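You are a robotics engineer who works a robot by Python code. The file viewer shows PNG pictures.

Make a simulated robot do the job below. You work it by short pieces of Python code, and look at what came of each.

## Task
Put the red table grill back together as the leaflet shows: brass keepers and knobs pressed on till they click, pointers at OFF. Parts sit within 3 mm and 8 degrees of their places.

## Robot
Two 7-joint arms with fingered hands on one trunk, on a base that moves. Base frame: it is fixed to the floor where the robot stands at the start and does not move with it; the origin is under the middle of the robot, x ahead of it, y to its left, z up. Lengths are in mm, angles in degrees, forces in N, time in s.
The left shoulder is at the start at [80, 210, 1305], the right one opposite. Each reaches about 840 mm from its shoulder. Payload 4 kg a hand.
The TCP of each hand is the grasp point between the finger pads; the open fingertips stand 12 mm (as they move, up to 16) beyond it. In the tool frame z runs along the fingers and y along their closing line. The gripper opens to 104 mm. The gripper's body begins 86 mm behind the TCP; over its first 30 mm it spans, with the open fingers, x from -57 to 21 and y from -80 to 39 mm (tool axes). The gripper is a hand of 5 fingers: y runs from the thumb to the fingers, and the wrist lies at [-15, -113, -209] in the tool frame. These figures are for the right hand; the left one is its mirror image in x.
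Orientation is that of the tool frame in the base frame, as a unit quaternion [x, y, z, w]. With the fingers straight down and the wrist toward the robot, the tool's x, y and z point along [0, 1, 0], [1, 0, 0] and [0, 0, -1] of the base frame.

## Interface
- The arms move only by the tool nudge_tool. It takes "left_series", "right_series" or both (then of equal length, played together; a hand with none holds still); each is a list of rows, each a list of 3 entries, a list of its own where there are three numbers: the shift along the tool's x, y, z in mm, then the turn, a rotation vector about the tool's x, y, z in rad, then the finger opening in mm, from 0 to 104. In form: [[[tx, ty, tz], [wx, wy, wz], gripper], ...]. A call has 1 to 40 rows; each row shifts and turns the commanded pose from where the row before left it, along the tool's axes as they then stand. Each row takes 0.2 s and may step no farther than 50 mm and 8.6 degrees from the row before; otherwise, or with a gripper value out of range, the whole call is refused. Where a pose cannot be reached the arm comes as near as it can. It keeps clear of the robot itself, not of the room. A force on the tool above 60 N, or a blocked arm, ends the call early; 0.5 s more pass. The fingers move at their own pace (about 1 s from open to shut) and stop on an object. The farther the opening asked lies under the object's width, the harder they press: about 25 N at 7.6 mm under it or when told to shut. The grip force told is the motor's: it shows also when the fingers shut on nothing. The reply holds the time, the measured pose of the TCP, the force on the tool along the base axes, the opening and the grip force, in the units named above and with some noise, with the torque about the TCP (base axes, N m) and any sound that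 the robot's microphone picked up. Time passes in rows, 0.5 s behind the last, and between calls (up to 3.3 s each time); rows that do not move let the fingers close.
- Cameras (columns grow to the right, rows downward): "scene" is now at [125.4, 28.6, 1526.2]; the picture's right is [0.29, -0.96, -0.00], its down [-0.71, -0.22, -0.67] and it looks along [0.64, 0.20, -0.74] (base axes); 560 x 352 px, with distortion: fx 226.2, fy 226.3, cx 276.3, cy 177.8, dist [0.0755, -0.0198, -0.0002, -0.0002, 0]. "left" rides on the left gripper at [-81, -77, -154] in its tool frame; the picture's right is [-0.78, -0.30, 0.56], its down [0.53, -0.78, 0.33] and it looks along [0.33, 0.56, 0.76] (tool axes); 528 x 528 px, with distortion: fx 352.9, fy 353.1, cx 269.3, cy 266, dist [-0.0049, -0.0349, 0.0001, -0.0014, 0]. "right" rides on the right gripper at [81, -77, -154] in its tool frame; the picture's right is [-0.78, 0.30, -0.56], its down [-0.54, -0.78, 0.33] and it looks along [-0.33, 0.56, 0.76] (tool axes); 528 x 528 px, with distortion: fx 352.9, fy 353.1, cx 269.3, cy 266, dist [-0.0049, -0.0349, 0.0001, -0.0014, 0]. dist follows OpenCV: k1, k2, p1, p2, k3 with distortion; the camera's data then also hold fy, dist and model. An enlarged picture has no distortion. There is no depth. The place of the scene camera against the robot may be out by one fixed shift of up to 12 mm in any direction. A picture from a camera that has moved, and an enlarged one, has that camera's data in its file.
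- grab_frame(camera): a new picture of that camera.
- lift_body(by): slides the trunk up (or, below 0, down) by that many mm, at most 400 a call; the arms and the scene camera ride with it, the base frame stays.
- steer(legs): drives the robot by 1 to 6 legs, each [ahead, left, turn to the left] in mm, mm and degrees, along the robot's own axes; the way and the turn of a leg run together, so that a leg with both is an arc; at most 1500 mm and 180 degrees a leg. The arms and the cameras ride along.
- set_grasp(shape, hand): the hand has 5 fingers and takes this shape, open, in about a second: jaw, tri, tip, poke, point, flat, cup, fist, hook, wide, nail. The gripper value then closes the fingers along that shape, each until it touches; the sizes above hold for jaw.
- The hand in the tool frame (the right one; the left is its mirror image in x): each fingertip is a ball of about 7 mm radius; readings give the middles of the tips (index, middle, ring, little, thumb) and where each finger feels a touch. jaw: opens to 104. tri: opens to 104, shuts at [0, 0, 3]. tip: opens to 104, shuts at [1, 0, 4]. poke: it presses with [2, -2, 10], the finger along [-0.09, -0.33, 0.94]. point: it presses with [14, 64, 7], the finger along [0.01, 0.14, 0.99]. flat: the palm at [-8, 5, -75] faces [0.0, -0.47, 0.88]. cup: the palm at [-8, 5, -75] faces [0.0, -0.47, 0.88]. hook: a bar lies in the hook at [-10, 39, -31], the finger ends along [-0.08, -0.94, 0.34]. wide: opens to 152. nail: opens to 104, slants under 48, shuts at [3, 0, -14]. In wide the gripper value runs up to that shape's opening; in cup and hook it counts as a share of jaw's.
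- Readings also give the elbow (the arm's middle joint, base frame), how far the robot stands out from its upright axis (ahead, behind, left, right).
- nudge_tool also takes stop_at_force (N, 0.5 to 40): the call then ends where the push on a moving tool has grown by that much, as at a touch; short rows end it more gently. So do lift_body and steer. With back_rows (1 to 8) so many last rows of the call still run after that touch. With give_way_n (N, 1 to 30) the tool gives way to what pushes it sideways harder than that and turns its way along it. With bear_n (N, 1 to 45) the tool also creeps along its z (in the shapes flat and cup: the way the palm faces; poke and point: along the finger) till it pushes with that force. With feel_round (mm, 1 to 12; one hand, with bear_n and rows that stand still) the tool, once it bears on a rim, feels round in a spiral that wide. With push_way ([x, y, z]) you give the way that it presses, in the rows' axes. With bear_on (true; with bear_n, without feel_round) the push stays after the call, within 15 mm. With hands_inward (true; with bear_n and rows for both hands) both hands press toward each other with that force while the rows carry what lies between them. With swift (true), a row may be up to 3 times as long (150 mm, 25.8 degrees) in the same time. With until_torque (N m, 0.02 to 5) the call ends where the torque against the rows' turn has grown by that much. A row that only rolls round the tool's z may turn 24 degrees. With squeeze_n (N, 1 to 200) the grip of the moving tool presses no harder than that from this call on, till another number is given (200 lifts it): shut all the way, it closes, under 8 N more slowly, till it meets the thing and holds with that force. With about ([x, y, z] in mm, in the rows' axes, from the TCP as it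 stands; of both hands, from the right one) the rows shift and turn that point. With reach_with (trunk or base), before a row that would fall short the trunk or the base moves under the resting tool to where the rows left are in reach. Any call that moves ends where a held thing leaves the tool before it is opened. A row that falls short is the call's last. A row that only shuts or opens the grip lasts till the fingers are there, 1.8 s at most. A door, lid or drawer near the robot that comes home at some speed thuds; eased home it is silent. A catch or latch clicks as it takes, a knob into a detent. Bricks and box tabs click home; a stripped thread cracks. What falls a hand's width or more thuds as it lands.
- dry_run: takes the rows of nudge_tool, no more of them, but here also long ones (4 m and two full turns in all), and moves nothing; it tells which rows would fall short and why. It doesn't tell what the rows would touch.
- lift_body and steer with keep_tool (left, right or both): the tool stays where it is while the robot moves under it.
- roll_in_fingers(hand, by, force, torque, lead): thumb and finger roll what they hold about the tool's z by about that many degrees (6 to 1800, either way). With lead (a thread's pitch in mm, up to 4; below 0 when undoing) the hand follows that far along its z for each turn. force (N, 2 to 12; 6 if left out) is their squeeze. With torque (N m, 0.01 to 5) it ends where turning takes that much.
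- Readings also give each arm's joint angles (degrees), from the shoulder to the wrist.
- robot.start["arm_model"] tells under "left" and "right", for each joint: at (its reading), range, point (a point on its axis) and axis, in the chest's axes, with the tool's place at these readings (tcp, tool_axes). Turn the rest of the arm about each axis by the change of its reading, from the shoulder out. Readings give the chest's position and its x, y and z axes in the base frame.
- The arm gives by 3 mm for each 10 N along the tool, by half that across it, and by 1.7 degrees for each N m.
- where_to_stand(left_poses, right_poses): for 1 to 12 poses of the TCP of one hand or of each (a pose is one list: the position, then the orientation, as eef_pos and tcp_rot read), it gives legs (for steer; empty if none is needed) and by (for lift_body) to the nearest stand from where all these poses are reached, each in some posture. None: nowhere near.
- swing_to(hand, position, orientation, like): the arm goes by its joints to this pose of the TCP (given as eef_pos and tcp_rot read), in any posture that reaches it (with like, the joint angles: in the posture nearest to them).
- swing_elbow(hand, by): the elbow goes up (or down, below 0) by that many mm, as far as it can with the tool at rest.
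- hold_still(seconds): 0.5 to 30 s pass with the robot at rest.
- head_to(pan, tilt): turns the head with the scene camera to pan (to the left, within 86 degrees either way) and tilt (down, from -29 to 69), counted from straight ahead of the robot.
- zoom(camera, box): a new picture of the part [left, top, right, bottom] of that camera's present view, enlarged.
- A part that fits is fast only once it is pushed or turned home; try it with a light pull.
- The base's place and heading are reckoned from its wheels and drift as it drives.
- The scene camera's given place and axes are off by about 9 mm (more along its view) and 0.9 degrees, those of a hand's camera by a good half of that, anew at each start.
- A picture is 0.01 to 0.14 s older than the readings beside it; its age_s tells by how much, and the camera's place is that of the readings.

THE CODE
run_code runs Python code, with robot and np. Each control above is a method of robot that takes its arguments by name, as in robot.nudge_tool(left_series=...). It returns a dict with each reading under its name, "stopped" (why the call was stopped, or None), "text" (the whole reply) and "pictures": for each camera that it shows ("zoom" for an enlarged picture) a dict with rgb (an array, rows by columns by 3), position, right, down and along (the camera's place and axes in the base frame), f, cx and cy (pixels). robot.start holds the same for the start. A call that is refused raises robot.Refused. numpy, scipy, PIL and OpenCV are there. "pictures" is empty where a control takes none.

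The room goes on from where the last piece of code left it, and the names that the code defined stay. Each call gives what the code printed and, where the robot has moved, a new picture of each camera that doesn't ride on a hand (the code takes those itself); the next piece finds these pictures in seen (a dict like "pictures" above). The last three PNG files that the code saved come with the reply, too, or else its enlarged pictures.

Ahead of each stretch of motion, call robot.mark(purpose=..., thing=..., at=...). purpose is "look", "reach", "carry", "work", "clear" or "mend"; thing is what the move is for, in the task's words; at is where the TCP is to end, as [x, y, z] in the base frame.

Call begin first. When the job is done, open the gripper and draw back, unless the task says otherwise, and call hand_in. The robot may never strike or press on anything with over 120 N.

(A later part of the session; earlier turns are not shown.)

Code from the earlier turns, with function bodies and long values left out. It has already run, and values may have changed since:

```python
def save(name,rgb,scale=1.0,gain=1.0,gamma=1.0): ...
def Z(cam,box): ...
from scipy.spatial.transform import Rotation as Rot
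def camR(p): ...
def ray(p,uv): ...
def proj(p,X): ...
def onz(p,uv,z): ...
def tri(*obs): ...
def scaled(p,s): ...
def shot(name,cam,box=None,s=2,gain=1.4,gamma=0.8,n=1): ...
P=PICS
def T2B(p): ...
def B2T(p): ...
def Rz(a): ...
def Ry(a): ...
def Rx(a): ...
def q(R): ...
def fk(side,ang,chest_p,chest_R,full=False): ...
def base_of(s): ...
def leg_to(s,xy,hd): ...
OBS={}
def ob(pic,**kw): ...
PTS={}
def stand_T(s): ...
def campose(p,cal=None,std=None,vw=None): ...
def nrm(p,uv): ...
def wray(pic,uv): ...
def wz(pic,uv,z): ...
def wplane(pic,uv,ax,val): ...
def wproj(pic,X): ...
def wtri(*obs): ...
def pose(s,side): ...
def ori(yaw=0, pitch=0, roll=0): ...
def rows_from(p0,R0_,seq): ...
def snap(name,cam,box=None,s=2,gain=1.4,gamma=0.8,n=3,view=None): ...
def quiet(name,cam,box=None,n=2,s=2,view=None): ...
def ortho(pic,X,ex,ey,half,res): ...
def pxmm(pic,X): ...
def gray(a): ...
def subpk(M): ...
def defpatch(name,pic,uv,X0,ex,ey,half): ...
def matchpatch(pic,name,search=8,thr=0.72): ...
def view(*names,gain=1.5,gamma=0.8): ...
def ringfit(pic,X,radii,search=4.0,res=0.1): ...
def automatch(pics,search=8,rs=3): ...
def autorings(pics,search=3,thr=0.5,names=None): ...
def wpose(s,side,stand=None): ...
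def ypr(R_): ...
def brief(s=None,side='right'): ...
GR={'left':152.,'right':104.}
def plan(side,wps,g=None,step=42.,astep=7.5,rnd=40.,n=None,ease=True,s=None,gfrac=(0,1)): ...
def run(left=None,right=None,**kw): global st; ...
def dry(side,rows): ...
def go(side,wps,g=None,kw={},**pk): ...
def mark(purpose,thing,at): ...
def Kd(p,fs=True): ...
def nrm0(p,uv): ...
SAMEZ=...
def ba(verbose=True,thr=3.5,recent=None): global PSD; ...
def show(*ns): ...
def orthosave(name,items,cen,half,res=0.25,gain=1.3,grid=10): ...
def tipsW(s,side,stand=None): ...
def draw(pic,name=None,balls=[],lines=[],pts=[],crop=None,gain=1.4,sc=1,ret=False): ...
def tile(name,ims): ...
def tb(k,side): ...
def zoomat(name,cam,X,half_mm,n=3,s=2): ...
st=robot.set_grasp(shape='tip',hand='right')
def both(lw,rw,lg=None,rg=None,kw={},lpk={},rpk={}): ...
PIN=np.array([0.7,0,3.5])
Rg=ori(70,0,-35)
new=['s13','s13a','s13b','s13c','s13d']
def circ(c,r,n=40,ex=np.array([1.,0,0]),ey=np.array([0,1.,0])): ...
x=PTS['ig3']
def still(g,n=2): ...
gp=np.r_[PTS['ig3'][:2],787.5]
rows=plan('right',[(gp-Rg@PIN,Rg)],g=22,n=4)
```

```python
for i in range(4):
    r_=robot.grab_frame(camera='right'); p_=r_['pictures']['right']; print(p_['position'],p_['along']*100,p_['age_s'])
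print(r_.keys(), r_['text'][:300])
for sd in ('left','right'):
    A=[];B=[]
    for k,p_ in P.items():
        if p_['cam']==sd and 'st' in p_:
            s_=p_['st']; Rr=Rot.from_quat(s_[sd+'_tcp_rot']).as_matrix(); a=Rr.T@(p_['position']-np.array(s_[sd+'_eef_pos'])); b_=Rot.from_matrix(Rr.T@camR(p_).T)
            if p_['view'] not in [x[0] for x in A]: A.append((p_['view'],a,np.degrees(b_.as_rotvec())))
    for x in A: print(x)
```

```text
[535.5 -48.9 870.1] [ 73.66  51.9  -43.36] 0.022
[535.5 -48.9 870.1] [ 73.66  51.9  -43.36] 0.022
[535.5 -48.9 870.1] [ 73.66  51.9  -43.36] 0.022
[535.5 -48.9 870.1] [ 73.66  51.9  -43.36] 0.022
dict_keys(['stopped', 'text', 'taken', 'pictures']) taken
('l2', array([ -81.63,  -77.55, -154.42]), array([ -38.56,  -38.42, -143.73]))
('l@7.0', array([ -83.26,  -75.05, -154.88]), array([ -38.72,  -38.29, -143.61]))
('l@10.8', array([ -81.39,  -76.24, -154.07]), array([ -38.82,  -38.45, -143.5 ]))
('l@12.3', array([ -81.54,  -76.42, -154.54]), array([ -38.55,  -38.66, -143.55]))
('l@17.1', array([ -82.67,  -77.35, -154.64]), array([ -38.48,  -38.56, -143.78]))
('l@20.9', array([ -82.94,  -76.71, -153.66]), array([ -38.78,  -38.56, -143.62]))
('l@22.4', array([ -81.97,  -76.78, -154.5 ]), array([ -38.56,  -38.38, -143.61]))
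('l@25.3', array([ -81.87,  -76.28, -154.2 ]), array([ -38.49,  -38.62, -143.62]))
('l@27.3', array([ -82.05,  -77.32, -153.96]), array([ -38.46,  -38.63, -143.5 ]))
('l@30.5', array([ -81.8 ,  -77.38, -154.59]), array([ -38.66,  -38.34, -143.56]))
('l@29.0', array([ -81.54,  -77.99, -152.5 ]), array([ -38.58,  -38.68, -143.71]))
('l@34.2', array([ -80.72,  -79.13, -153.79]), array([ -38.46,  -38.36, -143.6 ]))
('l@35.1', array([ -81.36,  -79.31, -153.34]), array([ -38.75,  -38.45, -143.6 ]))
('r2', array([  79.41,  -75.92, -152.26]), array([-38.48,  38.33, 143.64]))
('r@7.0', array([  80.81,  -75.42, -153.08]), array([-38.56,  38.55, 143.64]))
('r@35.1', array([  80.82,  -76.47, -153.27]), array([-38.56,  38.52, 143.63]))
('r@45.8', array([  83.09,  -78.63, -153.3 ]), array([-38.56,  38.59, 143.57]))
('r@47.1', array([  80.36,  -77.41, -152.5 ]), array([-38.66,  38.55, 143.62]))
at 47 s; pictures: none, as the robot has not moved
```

```python
HE={'right':(np.array([81.,-77,-153.7]),Rot.from_rotvec(np.radians([-38.58,38.52,143.61])).as_matrix()),'left':(np.array([-81.6,-77,-154.1]),Rot.from_rotvec(np.radians([-38.58,-38.52,-143.61])).as_matrix())}
def tool_from_pic(p,side):
    u_,_,v_=np.linalg.svd(camR(p).T); Rt_=u_@v_@HE[side][1].T; return np.array(p['position'])-Rt_@HE[side][0],Rt_
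def settle(side):
    last=None
    for i in range(6):
        p_=robot.grab_frame(camera=side)['pictures'][side]
        if last is not None and np.linalg.norm(p_['position']-last)<0.45 and i>=1: break
        last=p_['position']
    t_,R_=tool_from_pic(p_,side); st[side+'_eef_pos']=t_.round(2).tolist(); st[side+'_tcp_rot']=q(R_)
def brief(s=None,side='right'):
    s=s or st; p,R_=wpose(s,side)
    print(f"t={s['clock']} stop={(s['stopped'] or '')[:150]} | {side} W={p.round(1)} ypr={ypr(R_).round(1)} F={B2T(s.get(side+'_mean force',s[side+'_contact_force'])).round(1)} tq={B2T(s[side+'_wrist_torque'])} w={s[side+'_grip_width']} gf={s[side+'_gripper_force']} J={np.round(s[side+'_joint angles']).astype(int).tolist()} elb={B2T(s[side+'_elbow']).round()}")
    for k in s:
        if k not in robot.start and (side in k or not k.startswith(('left','right'))) and 'joints allow' not in k and 'mean force' not in k and not k.startswith('stopped in'): print('   +',k,':',s[k])
def run(left=None,right=None,nosettle=False,**kw):
    global st
    a={}
    if left is not None: a['left_series']=left
    if right is not None: a['right_series']=right
    st=robot.nudge_tool(**a,**kw)
    for sd,rw in (('left',left),('right',right)):
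        if rw is not None:
            GR[sd]=rw[-1][2]
            if not nosettle: settle(sd)
            brief(st,sd)
    return st
settle('right'); settle('left'); brief()
ob('r14',ig3=(378/.6,276/.6),bkFL=(206/.6,39/.6),bkFR=(115/.6,403/.6)); ba(False); show('ig3')
gp=np.r_[PTS['ig3'][:2],787.5]
rows=plan('right',[(gp-Rg@PIN,Rg)],n=1)+still(0,2)
run(right=rows,squeeze_n=10); print(np.array(st['right_fingertips']))
quiet('r15','right',[200,250,350,400]); G0=wpose(st,'right')
draw('r15',balls=tb('r15','right'),sc=.6,gain=1.1,pts=[PTS['ig3']])
```

```text
t=47.1 stop= | right W=[ 669.3 -182.8  790.6] ypr=[ 70.3  -0.3 -35.1] F=[-0.4 -0.5  0.4] tq=[-0.02 -0.02  0.04] w=23.1 gf=0.0 J=[11, -49, 14, 103, 76, -47, -152] elb=[ 298. -136. 1122.]
rms 0.62 n 423
  out r2c ig1 [-4.28  7.48]
ig3 [ 670.   -180.44  799.53] +- [0.63 0.6  0.52]
t=48.9 stop= | right W=[ 667.8 -177.8  790.9] ypr=[ 70.   -0.  -35.2] F=[-0.2  0.   0. ] tq=[ 0.02 -0.02 -0.01] w=7.6 gf=9.9 J=[11, -50, 13, 104, 77, -47, -152] elb=[ 298. -135. 1126.]
   + right_touch : [[0.0, 4.0, 4.1], None, None, None, [-1.0, -6.7, 2.7]]
[[  1.    9.3   4.4]
 [ -8.9  -3.6 -55.7]
 [-25.7  -6.7 -63.3]
 [-35.5  -7.8 -67.5]
 [ -1.  -12.4   3. ]]
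at 49 s; pictures: scene, r15.png
```

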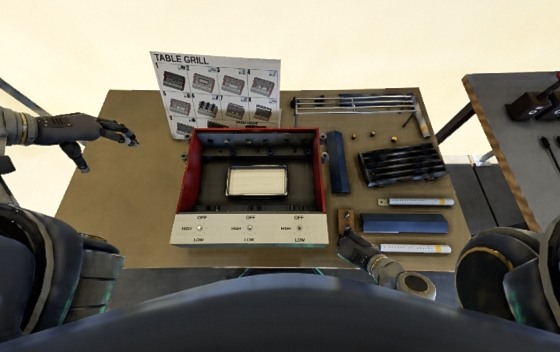

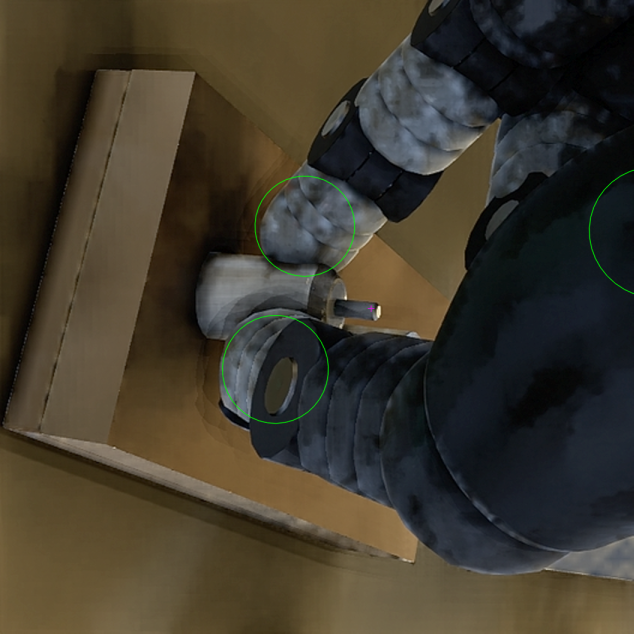

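```python
def w2t(X,ps=None):
    p,R_=ps or wpose(st,'right'); return R_.T@(np.array(X)-p)
def t2w(x,ps=None):
    p,R_=ps or wpose(st,'right'); return p+R_@np.array(x)
tipw=wplane('r15',(378/.6,311/.6),0,PTS['ig3'][0]); print(tipw)
IGT=w2t(np.r_[PTS['ig3'][0],tipw[1],799.5]); print(IGT)
p_,R_=wpose(st,'right')
so=PTS['soL']; tgt=np.r_[so[:2],850+6+33.7]-Rg@IGT
mark('carry','first igniter (step 3)',tgt-[0,0,18])
rows=plan('right',[p_+[0,0,24]],n=3,ease=False)
s_=dict(st); s_['right_eef_pos']=(np.array(st['right_eef_pos'])+[0,0,24]).tolist()
rows+=plan('right',[((700,-178,860),Rg),((800,-170,950),Rg),((870,-90,985),Rg),((935,160,985),Rg),(tgt+[-4,0,60],Rg),(tgt,Rg)],s=s_)
print(len(rows),dry('right',rows)); run(right=rows)
quiet('r16','right',None); quiet('r16a','right',[170,250,330,410])
view('r16',gain=1.6); view('r16a',gain=1.8)
```

```text
[ 670.   -180.68  800.6 ]
[-7.49 -1.98 -5.25]
21 every row is in reach
t=54.0 stop= | right W=[957.4 193.  881.7] ypr=[ 69.9   0.3 -34.9] F=[ 0.7 -0.3  0.4] tq=[ 0.02 -0.02  0.  ] w=5.9 gf=4.6 J=[-31, 30, -28, 65, -10, -47, -17] elb=[ 652. -129. 1036.]
   + right_touch : [[-0.5, 5.2, 6.0], None, None, None, [-0.9, -6.9, 3.4]]
at 54 s; pictures: scene, r16.png, r16a.png
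```

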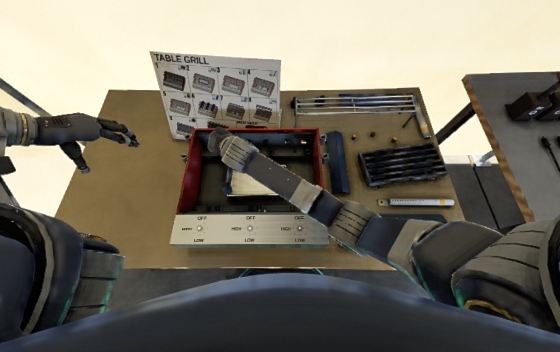

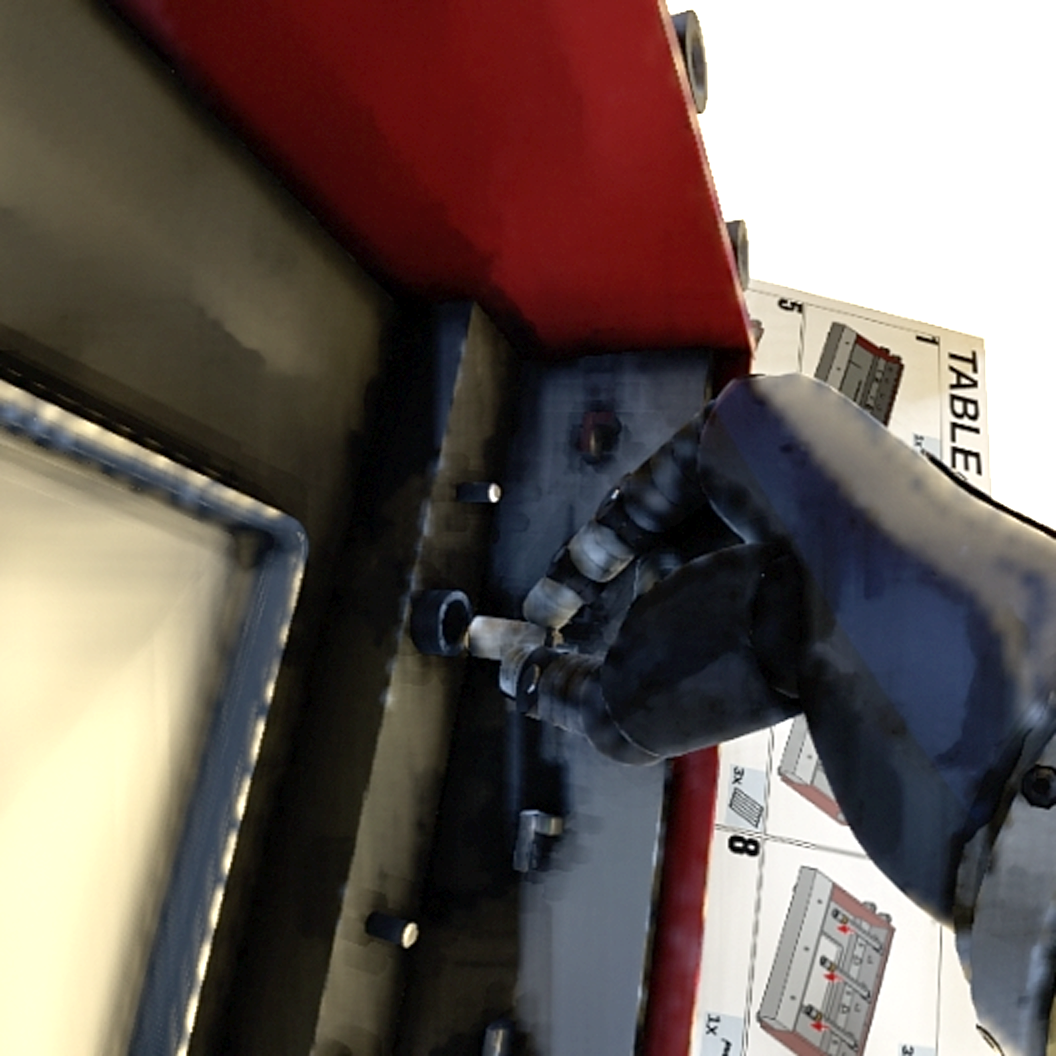

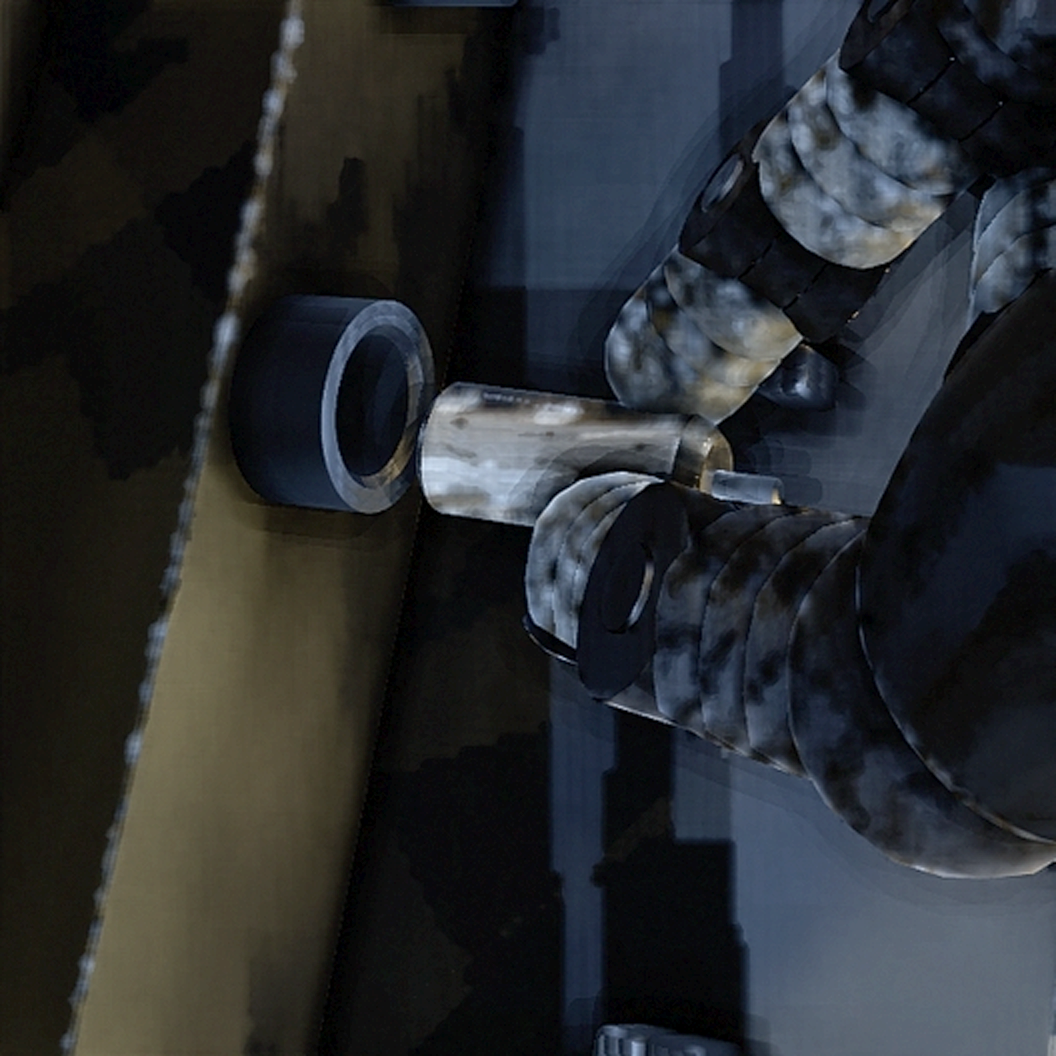

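```python
print(autorings(['r16a'],3,0.3,['soL'])); ob('r16',piL=(494,492),piM=(409,934)); automatch(['r16'],5); ba(False); show('soL','soM','soR','piL','piM')
def cyl(top,ax,segs,n=30):
    ax=np.array(ax,float); ax/=np.linalg.norm(ax); a=np.cross(ax,[0,1,0.01]); a/=np.linalg.norm(a); b_=np.cross(ax,a)
    return [circ(top-ax*d,r,n,a,b_) for d,r in segs]
IGS=[(0,1),(6,4),(8,6),(32.5,6),(33.7,5)]
X=t2w(IGT); print('pred tip',X,'tips',tipsW(st,'right')[[0,4]])
c_,Rc_=campose(P['r16a']); print('cam',c_)
draw('r16a',balls=tb('r16a','right'),lines=[circ(PTS['soL'],10),circ(PTS['soL'],6.7)]+cyl(X,[0,0,1],IGS),crop=(200,230,850,700),gain=1.8,sc=1.5)
```

```text
[('r16a', 'soL', 0.74, [1.0, 0.3])]
rms 0.61 n 429
  out r2c ig1 [-4.28  7.36]
soL [958.34 193.32 850.19] +- [0.62 0.63 0.68]
soM [957.47  63.48 850.23] +- [0.55 0.58 0.67]
soR [956.84 -66.47 850.  ] +- [0.54 0.56 0.64]
piL [961.27 237.24 853.35] +- [0.68 0.69 0.73]
piM [960.54 107.31 853.33] +- [0.54 0.59 0.67]
pred tip [959.64 190.02 890.29] tips [[962.18 201.17 877.58]
 [954.19 181.62 879.11]]
cam [774.44 164.47 966.05]
at 54 s; pictures: r16a.png
```

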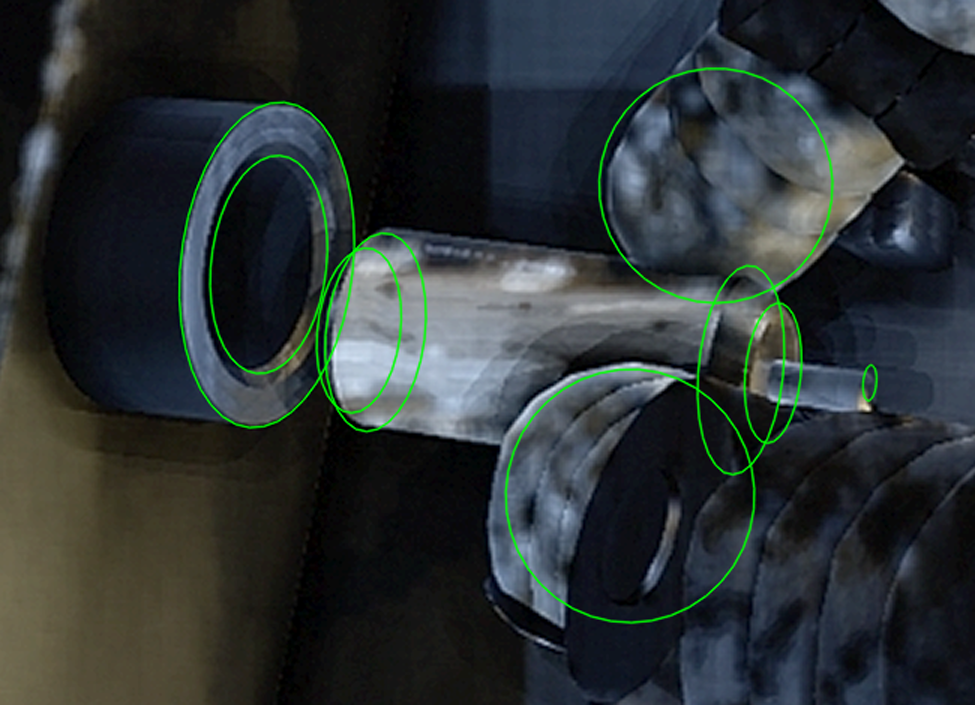

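```python
def rel(side,d,n=1,g=None,R_=None,**pk):
    p,Rr=wpose(st,side); return plan(side,[(p+np.array(d,float),Rr if R_ is None else R_)],n=n,g=g,**pk)
run(right=rel('right',[-1.4,2.8,-3.5],n=2))
quiet('r17a','right',[170,250,330,410],n=1)
X=t2w(IGT); print(X); print(autorings(['r17a'],3,0.3,['soL']))
draw('r17a',lines=[circ(PTS['soL'],10),circ(PTS['soL'],6.7)]+cyl(X,[0,0,1],IGS),crop=(200,230,850,700),gain=1.8,sc=1.2)
```

```text
t=54.9 stop= | right W=[955.  196.9 880.5] ypr=[ 69.8   0.2 -35. ] F=[ 0.3 -0.3  0.8] tq=[-0.   -0.01  0.02] w=5.9 gf=4.6 J=[-31, 30, -28, 64, -11, -46, -16] elb=[ 649. -123. 1034.]
   + right_touch : [[-0.4, 4.7, 4.9], None, None, None, [-0.7, -7.3, 4.2]]
[957.25 193.96 889.06]
[('r17a', 'soL', 0.56, [2.5, 0.9])]
at 55 s; pictures: scene, r17a.png
```

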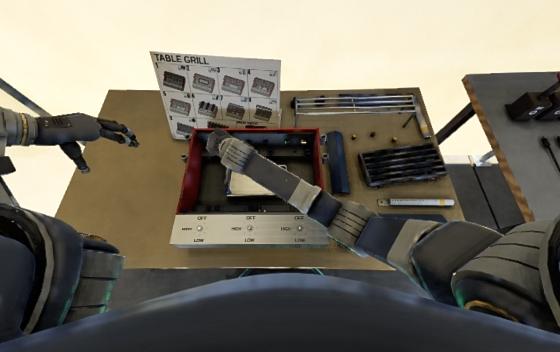

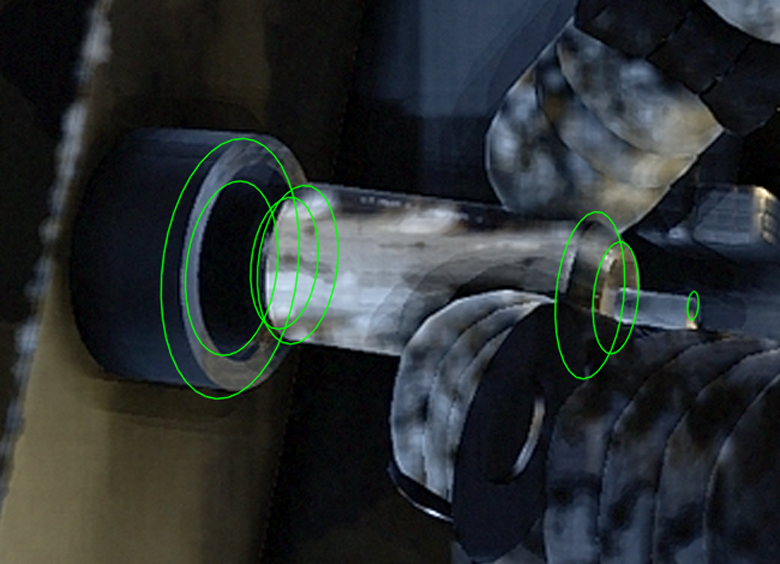

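```python
def down(side,dist,per=2.,g=None,dxy=(0,0)):
    p,Rr=wpose(st,side); n=max(1,int(round(dist/per))); v=Rr.T@np.array([0,0,-dist/n]); g=GR[side] if g is None else g
    rows=[[v.tolist(),[0,0,0],g] for i in range(n)]; rows[0][0]=(v+Rr.T@np.r_[dxy,0]).tolist(); return rows
run(right=down('right',17,2.1,dxy=(0.5,0)),stop_at_force=2)
quiet('r18a','right',[170,250,330,410],n=1)
X=t2w(IGT); print(X)
draw('r18a',lines=[circ(PTS['soL'],10)]+cyl(X,[0,0,1],IGS[:3]),crop=(250,230,900,700),gain=1.8,sc=1.2)
```

```text
t=57.1 stop=stopped in row 8 (right hand): the force on the tool changed by as much as was asked; the commanded pose now lies on the row's line, as far along as t | right W=[953.5 197.2 864.4] ypr=[ 69.9   0.3 -34.9] F=[-0.3  0.4  0.7] tq=[-0.01  0.02 -0.03] w=4.3 gf=5.5 J=[-32, 29, -28, 62, -12, -44, -14] elb=[ 649. -127. 1036.]
   + right_touch : [[-0.5, 4.8, 5.9], None, None, None, [-2.5, -6.2, 4.5]]
[955.74 194.21 872.98]
at 57 s; pictures: scene, r18a.png
```

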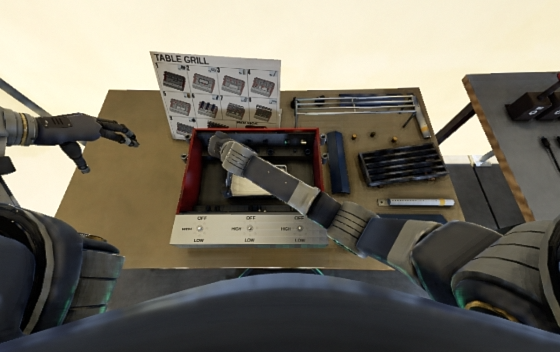

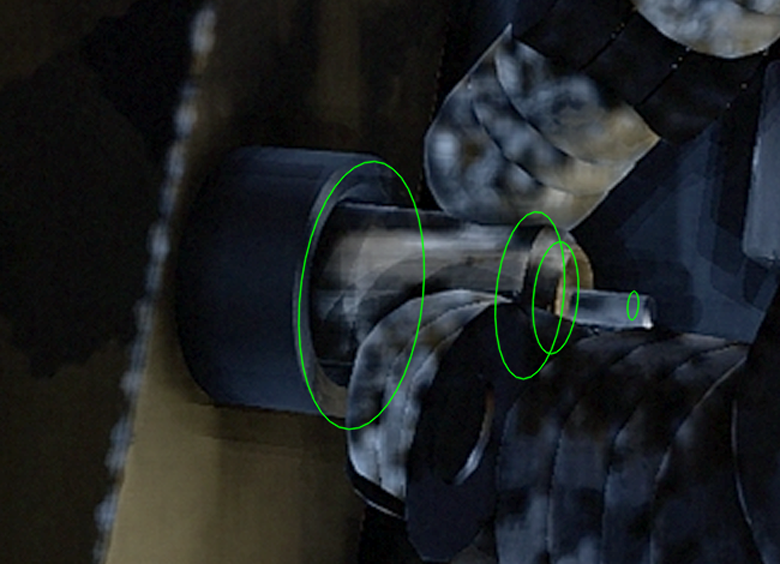

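```python
def chain(side,*segs):
    # each seg: ('still',g,n) or (wps,dict); planned one after the other from where the last ends
    rows=[]; s_=dict(st); g0=GR[side]
    for sg in segs:
        if sg[0]=='still': rw=still(sg[1],sg[2])
        else: rw=plan(side,sg[0],s=s_,**sg[1])
        p=np.array(s_[side+'_eef_pos'],float); Rr=Rot.from_quat(s_[side+'_tcp_rot']).as_matrix()
        for t_,w_,g_ in rw: p=p+Rr@np.array(t_); Rr=Rr@Rot.from_rotvec(w_).as_matrix()
        s_[side+'_eef_pos']=p.tolist(); s_[side+'_tcp_rot']=q(Rr); GR[side]=rw[-1][2]; rows+=rw
    GR[side]=g0; return rows
def do(side,rows,**kw):
    t=dry(side,rows)
    if not t.startswith('every row'): raise RuntimeError(t)
    return run(**{side:rows},**kw)
OBS.pop(('r17a','soL'),None); OBS.pop(('r2c','ig1'),None)
p_,R_=wpose(st,'right')
mark('clear','first igniter (step 3)',p_+[-8,0,45])
do('right',chain('right',('still',24,2),([p_+[0,0,22],p_+[-10,0,50]],dict(n=3,ease=False))),squeeze_n=200)
quiet('r19','right',None,n=1)
gp=np.r_[PTS['ig2'][:2],787.0]
mark('reach','second igniter (step 3)',gp-Rg@PIN)
go('right',[((925,150,985),Rg),((860,-100,985),Rg),((790,-180,940),Rg),(gp-Rg@PIN+[6,0,70],Rg),(gp-Rg@PIN+[0,0,20],Rg)],g=24)
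quiet('r20','right',[190,250,350,410],n=1); quiet('s20','scene',[180,128,260,178])
tile('t1',[draw('r20',pts=[PTS['ig2']],balls=tb('r20','right'),sc=.6,gain=1.1,ret=True),draw('r19',lines=cyl(np.r_[PTS['soL'][:2],873],[0,0,1],IGS[:3]),crop=(250,450,600,800),sc=1.8,ret=True,gain=2)])
```

```text
t=59.4 stop= | right W=[943.7 196.6 916. ] ypr=[ 70.    0.4 -34.9] F=[ 0.3 -0.6  0.1] tq=[-0.   -0.04 -0.01] w=24.8 gf=0.0 J=[-31, 29, -28, 72, -10, -54, -18] elb=[ 649. -127. 1036.]
t=63.3 stop= | right W=[ 709.3 -184.   811.4] ypr=[ 70.   -0.2 -35.1] F=[-0.8 -0.6 -0.6] tq=[ 0.01  0.01 -0.02] w=24.8 gf=0.1 J=[10, -44, 13, 107, 67, -49, -140] elb=[ 312. -143. 1105.]
at 63 s; pictures: scene, t1.png
```

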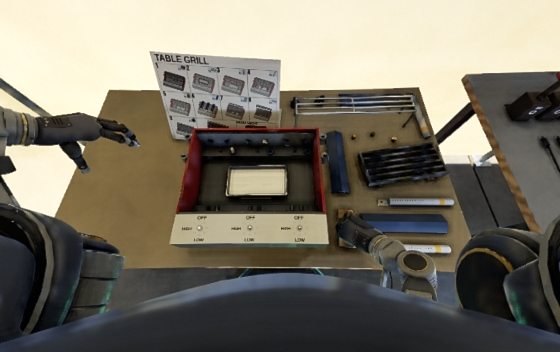

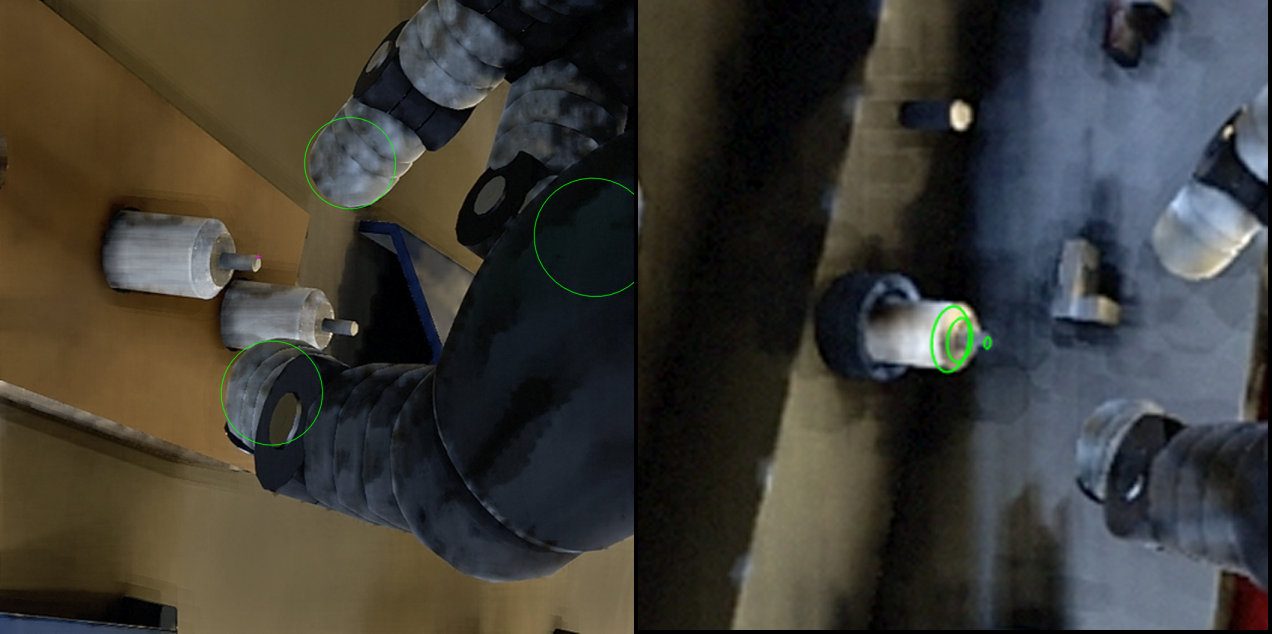

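```python
def pick_ign(name):
    global IGT
    gp=np.r_[PTS[name][:2],787.0]
    rows=chain('right',([(gp-Rg@PIN+[0.5,0,0],Rg)],dict(n=3)),('still',0,2))
    run(right=rows,squeeze_n=10)
    tc=st.get('right_touch'); ok=tc and tc[0] and tc[4]
    quiet('rg','right',[200,250,350,400],n=1)
    return ok
def carry_ign(so,Rp,via):
    p_,R_=wpose(st,'right'); tgt=np.r_[PTS[so][:2],850+5+33.7]-Rp@IGT
    mark('carry','igniter (step 3)',tgt-[0,0,16])
    rows=chain('right',([p_+[0,0,24]],dict(n=3,ease=False)),([(p_+[25,2,75],Rg),((815,-170,950),Rg)]+via+[(tgt+[-4,2,60],Rp),(tgt,Rp)],{}))
    do('right',rows)
ob('r20',ig2=(257/.6,263/.6),ig1=(354/.6,328/.6))
if pick_ign('ig2'):
    tc=st['right_touch']; mid=(np.array(tc[0])+np.array(tc[4]))/2; p_,R_=wpose(st,'right'); m=t2w(mid); print(mid,m,PTS['ig2'])
    IGT=w2t(np.r_[(m[:2]+PTS['ig2'][:2])/2,799.5]); print(IGT)
    carry_ign('soM',Rg,[((870,-90,985),Rg),((930,40,985),Rg)])
    quiet('r21a','right',[170,250,330,410],n=1)
    X=t2w(IGT); print(X); print(autorings(['r21a'],3,0.3,['soM']))
    tile('t1',[draw('rg',sc=.45,ret=True,gain=1.1),draw('r21a',lines=[circ(PTS['soM'],10)]+cyl(X,[0,0,1],IGS),crop=(200,230,850,700),gain=1.8,sc=1.2,ret=True)])
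```

```text
t=66.4 stop= | right W=[ 708.3 -184.   789.7] ypr=[ 70.   -0.1 -35.1] F=[-0.   0.2  0.2] tq=[-0.01  0.02 -0.01] w=7.1 gf=4.4 J=[10, -42, 13, 102, 69, -47, -144] elb=[ 319. -147. 1096.]
   + right_touch : [[0.9, 3.9, 4.7], None, None, None, [-0.5, -9.0, 3.4]]
[ 0.2  -2.55  4.05] [ 709.48 -187.18  786.28] [ 709.31 -184.3   799.8 ]
[-6.94 -1.26 -7.09]
t=71.0 stop= | right W=[955.3  65.  880.4] ypr=[ 70.    0.2 -34.9] F=[ 0.7 -0.4 -1. ] tq=[0.02 0.03 0.01] w=5.4 gf=3.9 J=[-15, 12, -22, 85, 1, -47, -44] elb=[ 576. -184. 1011.]
   + right_touch : [[0.0, 3.7, 4.1], None, None, None, [-0.7, -8.0, 3.7]]
[956.39  63.27 890.15]
[('r21a', 'soM', 0.63, [1.4, -0.0])]
at 71 s; pictures: scene, t1.png
```

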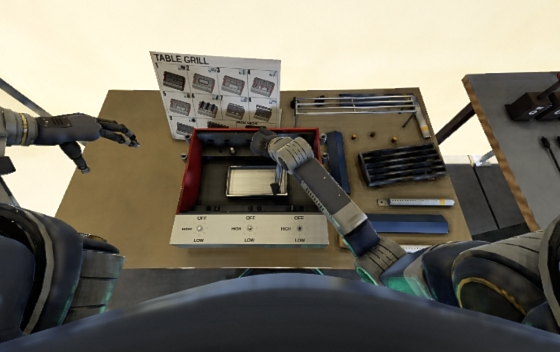

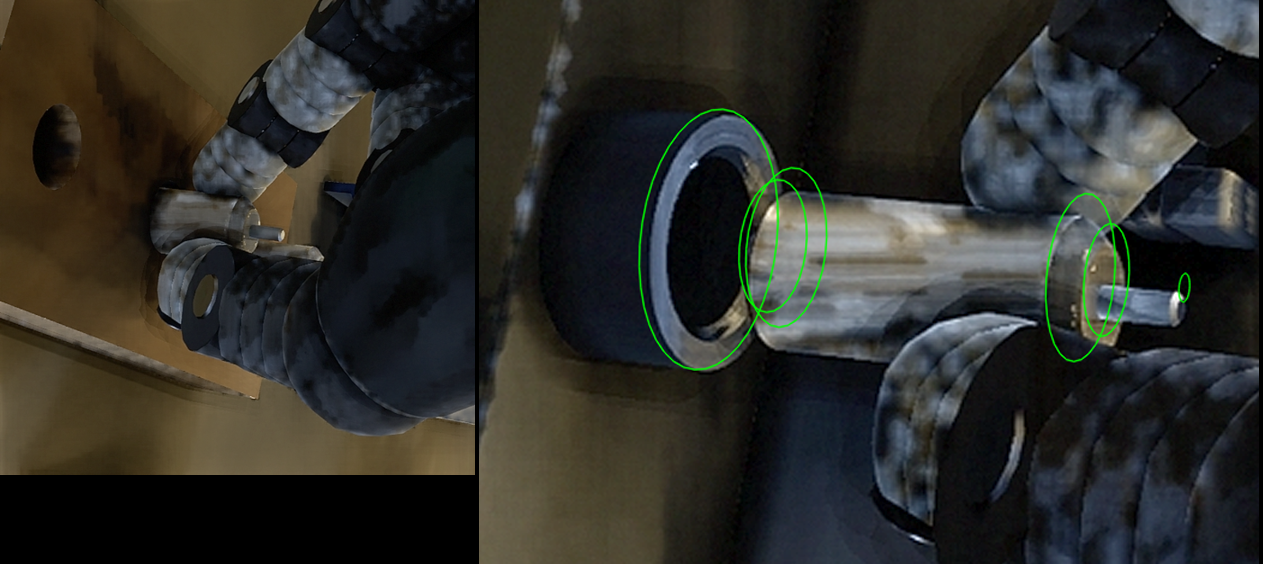

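```python
run(right=rel('right',[1.3,1.9,-1.5],n=1)+down('right',17,2.1),stop_at_force=2)
quiet('r22a','right',[170,250,330,410],n=1)
X=t2w(IGT); print(X)
draw('r22a',lines=[circ(PTS['soM'],10)]+cyl(np.r_[PTS['soM'][:2],873.5],[0,0,1],IGS[:3]),crop=(250,230,900,700),gain=1.8,sc=1)
```

```text
t=72.6 stop=stopped in row 5 (right hand): the force on the tool changed by as much as was asked; the commanded pose now lies on the row's line, as far along as t | right W=[958.4  66.5 873.7] ypr=[ 70.    0.2 -34.9] F=[-0.1  0.3 -0.7] tq=[0.03 0.03 0.01] w=8.1 gf=5.2 J=[-15, 12, -22, 83, 1, -46, -44] elb=[ 578. -185. 1009.]
   + right_touch : [[-0.1, 4.7, 4.3], None, None, None, [-1.3, -8.5, 2.7]]
[959.53  64.69 883.46]
at 73 s; pictures: scene, r22a.png
```

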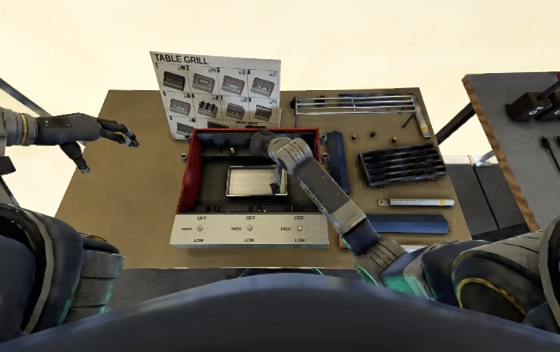

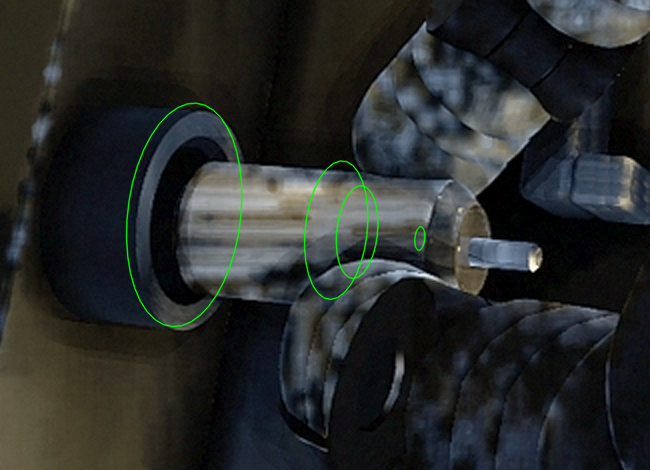

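```python
run(right=rel('right',[-2.6,0.2,0.7],n=1)+down('right',14,2.0),stop_at_force=2)
quiet('r22a','right',[170,250,330,410],n=1)
X=t2w(IGT); print(X)
draw('r22a',lines=[circ(PTS['soM'],10)]+cyl(np.r_[PTS['soM'][:2],873.5],[0,0,1],IGS[:3]),crop=(250,230,900,700),gain=1.8,sc=1)
```

```text
t=74.8 stop=stopped in row 8 (right hand): the force on the tool changed by as much as was asked; the commanded pose now lies on the row's line, as far along as t | right W=[954.3  67.1 863.2] ypr=[ 70.1   0.2 -34.8] F=[0.1 0.3 0.7] tq=[0.02 0.   0.03] w=5.9 gf=5.7 J=[-15, 12, -22, 82, 0, -44, -44] elb=[ 575. -186. 1010.]
   + right_touch : [[0.0, 4.4, 5.1], None, None, None, [-1.1, -8.4, 4.3]]
[955.37  65.37 873.02]
at 75 s; pictures: scene, r22a.png
```

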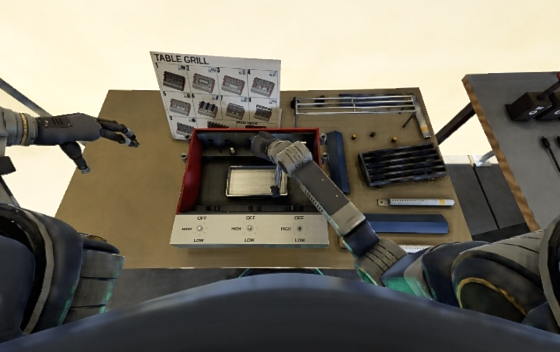

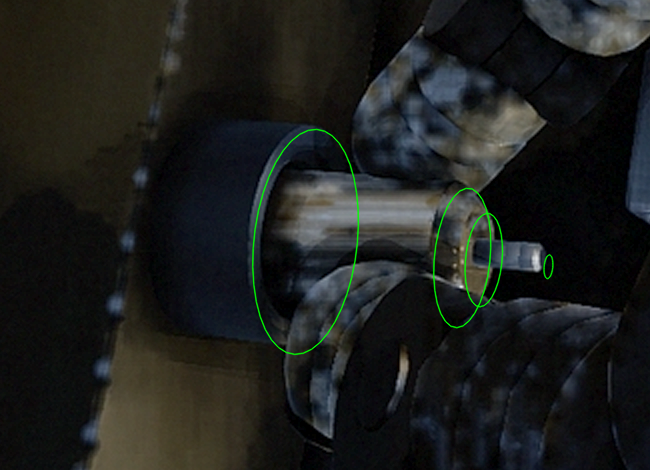

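```python
p_,R_=wpose(st,'right')
mark('clear','second igniter (step 3)',p_+[-8,0,45])
do('right',chain('right',('still',24,2),([p_+[0,0,22],p_+[-10,0,50]],dict(n=3,ease=False))),squeeze_n=200)
quiet('r23','right',None,n=1)
gp=np.r_[PTS['ig1'][:2],787.0]
mark('reach','third igniter (step 3)',gp-Rg@PIN)
go('right',[((920,30,985),Rg),((860,-110,985),Rg),((800,-185,940),Rg),(gp-Rg@PIN+[6,0,70],Rg),(gp-Rg@PIN+[1.5,1,20],Rg)],g=24)
quiet('r24','right',[190,250,350,410],n=1)
tile('t1',[draw('r24',pts=[PTS['ig1']],balls=tb('r24','right'),sc=.6,gain=1.1,ret=True),draw('r23',lines=cyl(np.r_[PTS['soM'][:2],873],[0,0,1],IGS[:3]),crop=(250,450,600,800),sc=1.8,ret=True,gain=2)])
```

```text
t=77.1 stop= | right W=[946.6  68.4 914.9] ypr=[ 70.1   0.2 -34.9] F=[ 0.7 -0.2  0.3] tq=[ 0.02  0.   -0.01] w=26.0 gf=0.0 J=[-16, 12, -22, 92, 0, -54, -43] elb=[ 578. -182. 1008.]
t=80.4 stop= | right W=[ 748.  -188.1  809.6] ypr=[ 70.    0.2 -35. ] F=[ 0.4 -0.2  0.3] tq=[ 0.   -0.02 -0.01] w=26.0 gf=0.1 J=[10, -37, 12, 105, 61, -51, -133] elb=[ 342. -149. 1077.]
at 80 s; pictures: scene, t1.png
```

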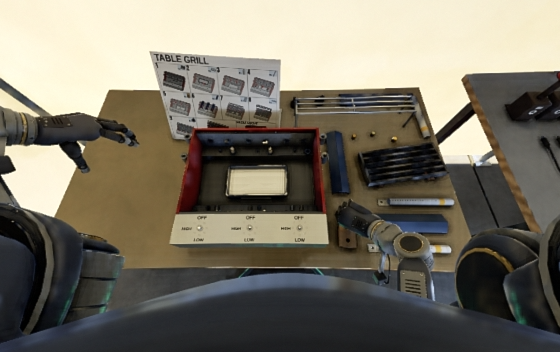

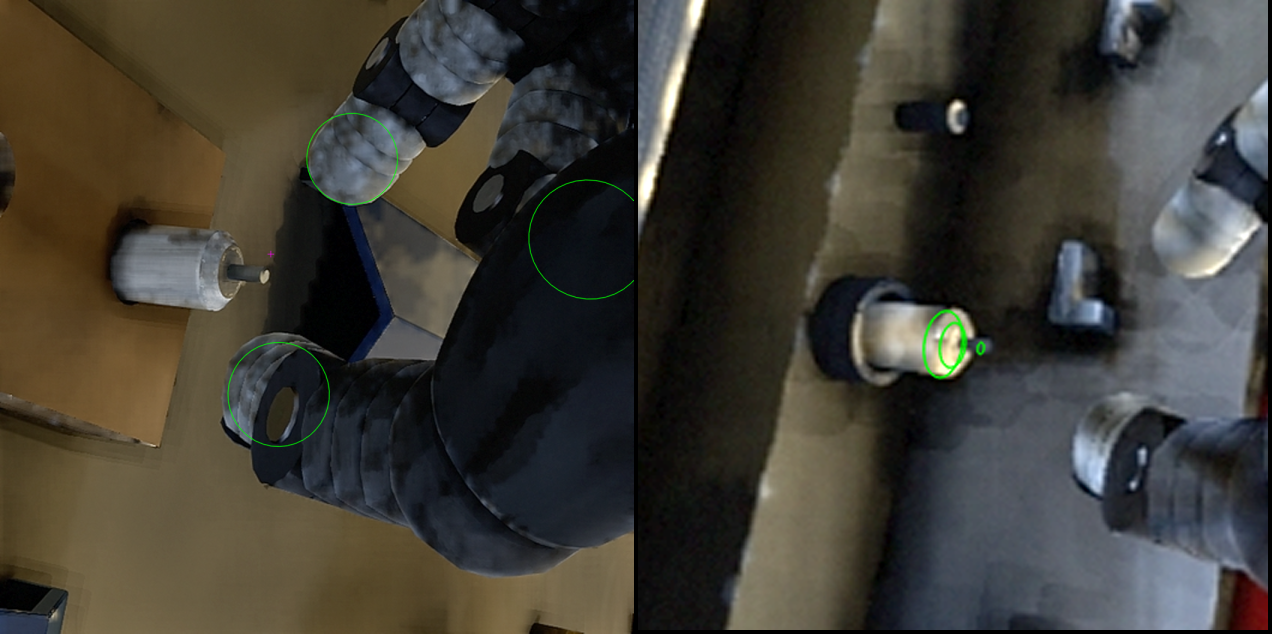

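```python
x=wplane('r24',(265/.6,276/.6),0,PTS['ig1'][0]); print(x,PTS['ig1'])
PTS['igX']=np.r_[x[0]+1.5,x[1]+1.0,799.5]
if pick_ign('igX'):
    tc=st['right_touch']; mid=(np.array(tc[0])+np.array(tc[4]))/2; print(mid,t2w(mid))
    Rq=ori(43,0,-35)
    p_,R_=wpose(st,'right'); zt_=799.5-p_[2]
    lean=-Rg[:,2].copy(); lean[2]=0; lean/=np.linalg.norm(lean)
    IGT=Rg.T@(-3.0*lean+mid[1]*Rg[:,1]+[0,0,zt_]); print(IGT)
    tgt=np.r_[PTS['soR'][:2],850+5+33.7]-Rq@IGT
    mark('carry','third igniter (step 3)',tgt-[0,0,16])
    rows=chain('right',([p_+[0,0,24]],dict(n=3,ease=False)),([(p_+[25,2,75],Rg),((830,-175,955),ori(62,0,-35)),((890,-100,985),ori(50,0,-35)),(tgt+[-14,12,85],Rq),(tgt+[-6,5,30],Rq)],{}))
    do('right',rows)
    run(right=plan('right',[(tgt,Rq)],n=4),stop_at_force=3)
    quiet('r25a','right',[170,250,330,410],n=1); quiet('r25','right',None,n=1); quiet('s25','scene',[270,120,350,170])
    X=t2w(IGT); print(X); print(autorings(['r25a'],3,0.3,['soR']))
    tile('t1',[draw('r25',sc=.6,ret=True,gain=2),draw('r25a',lines=[circ(PTS['soR'],10)]+cyl(X,[0,0,1],IGS),crop=(200,230,850,700),gain=1.8,sc=1.2,ret=True)])
```

```text
[ 748.81 -191.09  799.32] [ 748.81 -187.76  799.57]
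t=82.9 stop= | right W=[ 748.8 -190.2  791.7] ypr=[ 70.   -0.4 -35. ] F=[-0.1  0.  -0. ] tq=[ 0.01  0.01 -0.02] w=10.1 gf=9.7 J=[10, -35, 12, 101, 62, -49, -136] elb=[ 349. -150. 1073.]
   + right_touch : [[1.2, 6.4, 3.6], None, None, None, [1.1, -4.4, 2.1]]
[1.15 1.   2.85] [ 749.82 -189.55  788.73]
[-6.91  1.   -4.64]
t=86.2 stop= | right W=[949.9 -57.8 909. ] ypr=[ 43.1  -0.1 -34.9] F=[-0.3  1.4 -0.2] tq=[0.02 0.03 0.02] w=10.1 gf=10.7 J=[-2, 5, -27, 98, -18, -58, -23] elb=[ 538. -195. 1006.]
   + right_touch : [[-0.4, 5.4, 4.8], None, None, None, [0.1, -4.1, 2.0]]
t=87.9 stop= | right W=[953.1 -65.5 881. ] ypr=[ 43.1  -0.3 -34.9] F=[-0.3  0.1 -0.4] tq=[-0.03 -0.01 -0.01] w=10.1 gf=10.6 J=[-1, 3, -26, 94, -18, -52, -23] elb=[ 532. -196. 1005.]
   + right_touch : [[0.6, 5.1, 3.8], None, None, None, [0.5, -4.4, 1.8]]
[955.91 -67.   888.79]
[('r25a', 'soR', 0.58, [0.8, 1.0])]
at 88 s; pictures: scene, t1.png
```

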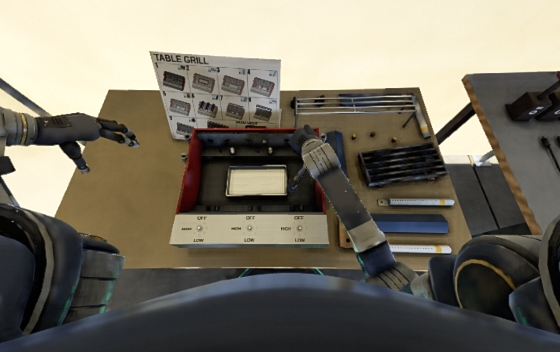

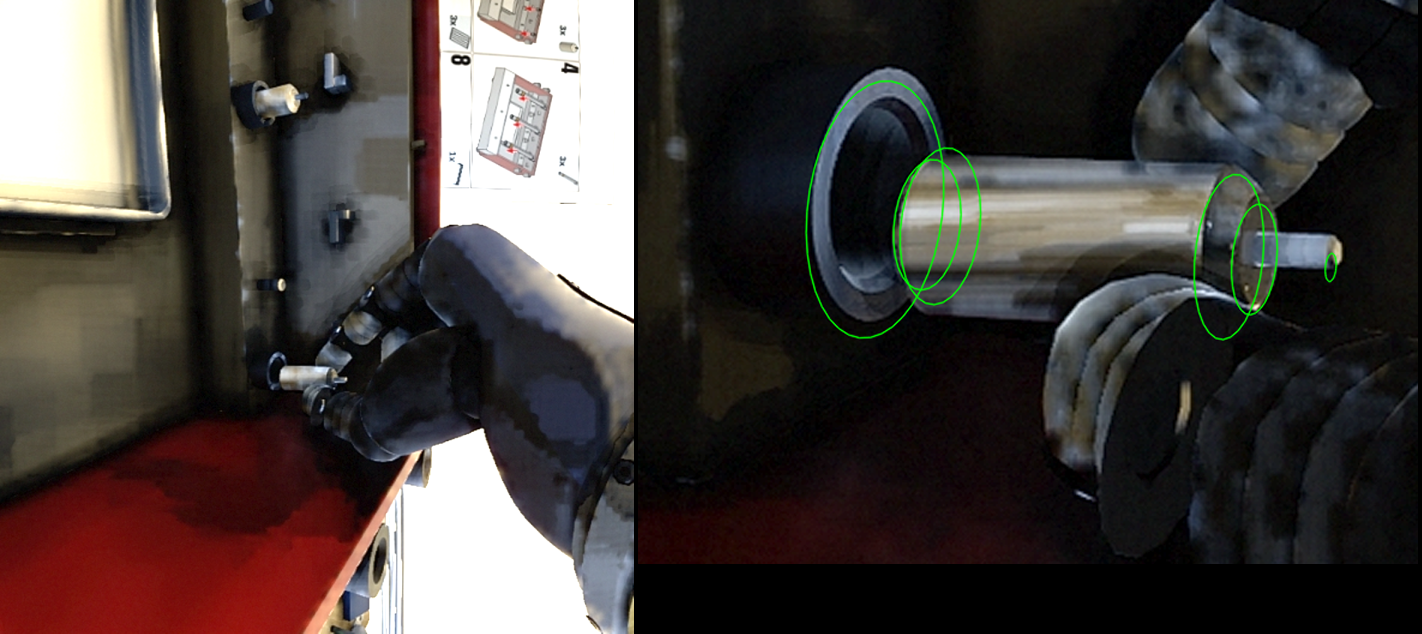

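```python
run(right=rel('right',[1.7,1.9,-1.5],n=1)+down('right',17,2.1),stop_at_force=2.5)
quiet('r26a','right',[170,250,330,410],n=1)
X=t2w(IGT); print(X)
draw('r26a',lines=[circ(PTS['soR'],10)]+cyl(np.r_[PTS['soR'][:2],873.5],[0,0,1],IGS[:3]),crop=(250,230,900,700),gain=1.8,sc=1)
```

```text
t=89.7 stop=stopped in row 7 (right hand): the force on the tool changed by as much as was asked; the commanded pose now lies on the row's line, as far along as t | right W=[953.8 -62.5 874.2] ypr=[ 43.2   0.  -35. ] F=[0.8 0.6 1.5] tq=[-0.02 -0.   -0.01] w=11.0 gf=9.9 J=[-1, 3, -26, 93, -19, -50, -22] elb=[ 531. -198. 1006.]
   + right_touch : [[0.7, 5.7, 3.2], None, None, None, [2.1, -5.5, 1.9]]
[956.62 -64.03 881.97]
at 90 s; pictures: scene, r26a.png
```

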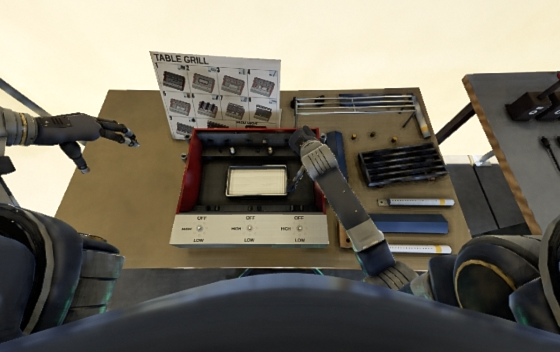

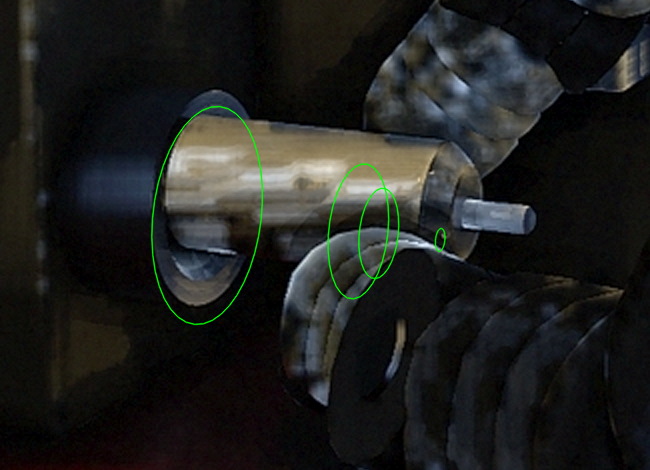

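```python
run(right=rel('right',[1.3,-1.7,0.5],n=1)+down('right',13,1.9),stop_at_force=2.5)
quiet('r26a','right',[170,250,330,410],n=1)
X=t2w(IGT); print(X)
draw('r26a',lines=[circ(PTS['soR'],10)]+cyl(np.r_[PTS['soR'][:2],873.5],[0,0,1],IGS[:3]),crop=(250,230,900,700),gain=1.8,sc=1)
```

```text
t=91.0 stop=stopped in row 4 (right hand): the force on the tool changed by as much as was asked; the commanded pose now lies on the row's line, as far along as t | right W=[955.2 -64.1 873.9] ypr=[ 43.1  -0.  -35. ] F=[0.5 0.2 1.7] tq=[0.02 0.04 0.  ] w=11.0 gf=9.7 J=[-1, 3, -26, 93, -19, -50, -22] elb=[ 531. -198. 1006.]
   + right_touch : [[1.4, 6.2, 3.3], None, None, None, [0.9, -4.9, 1.8]]
[957.97 -65.64 881.7 ]
at 91 s; pictures: scene, r26a.png
```

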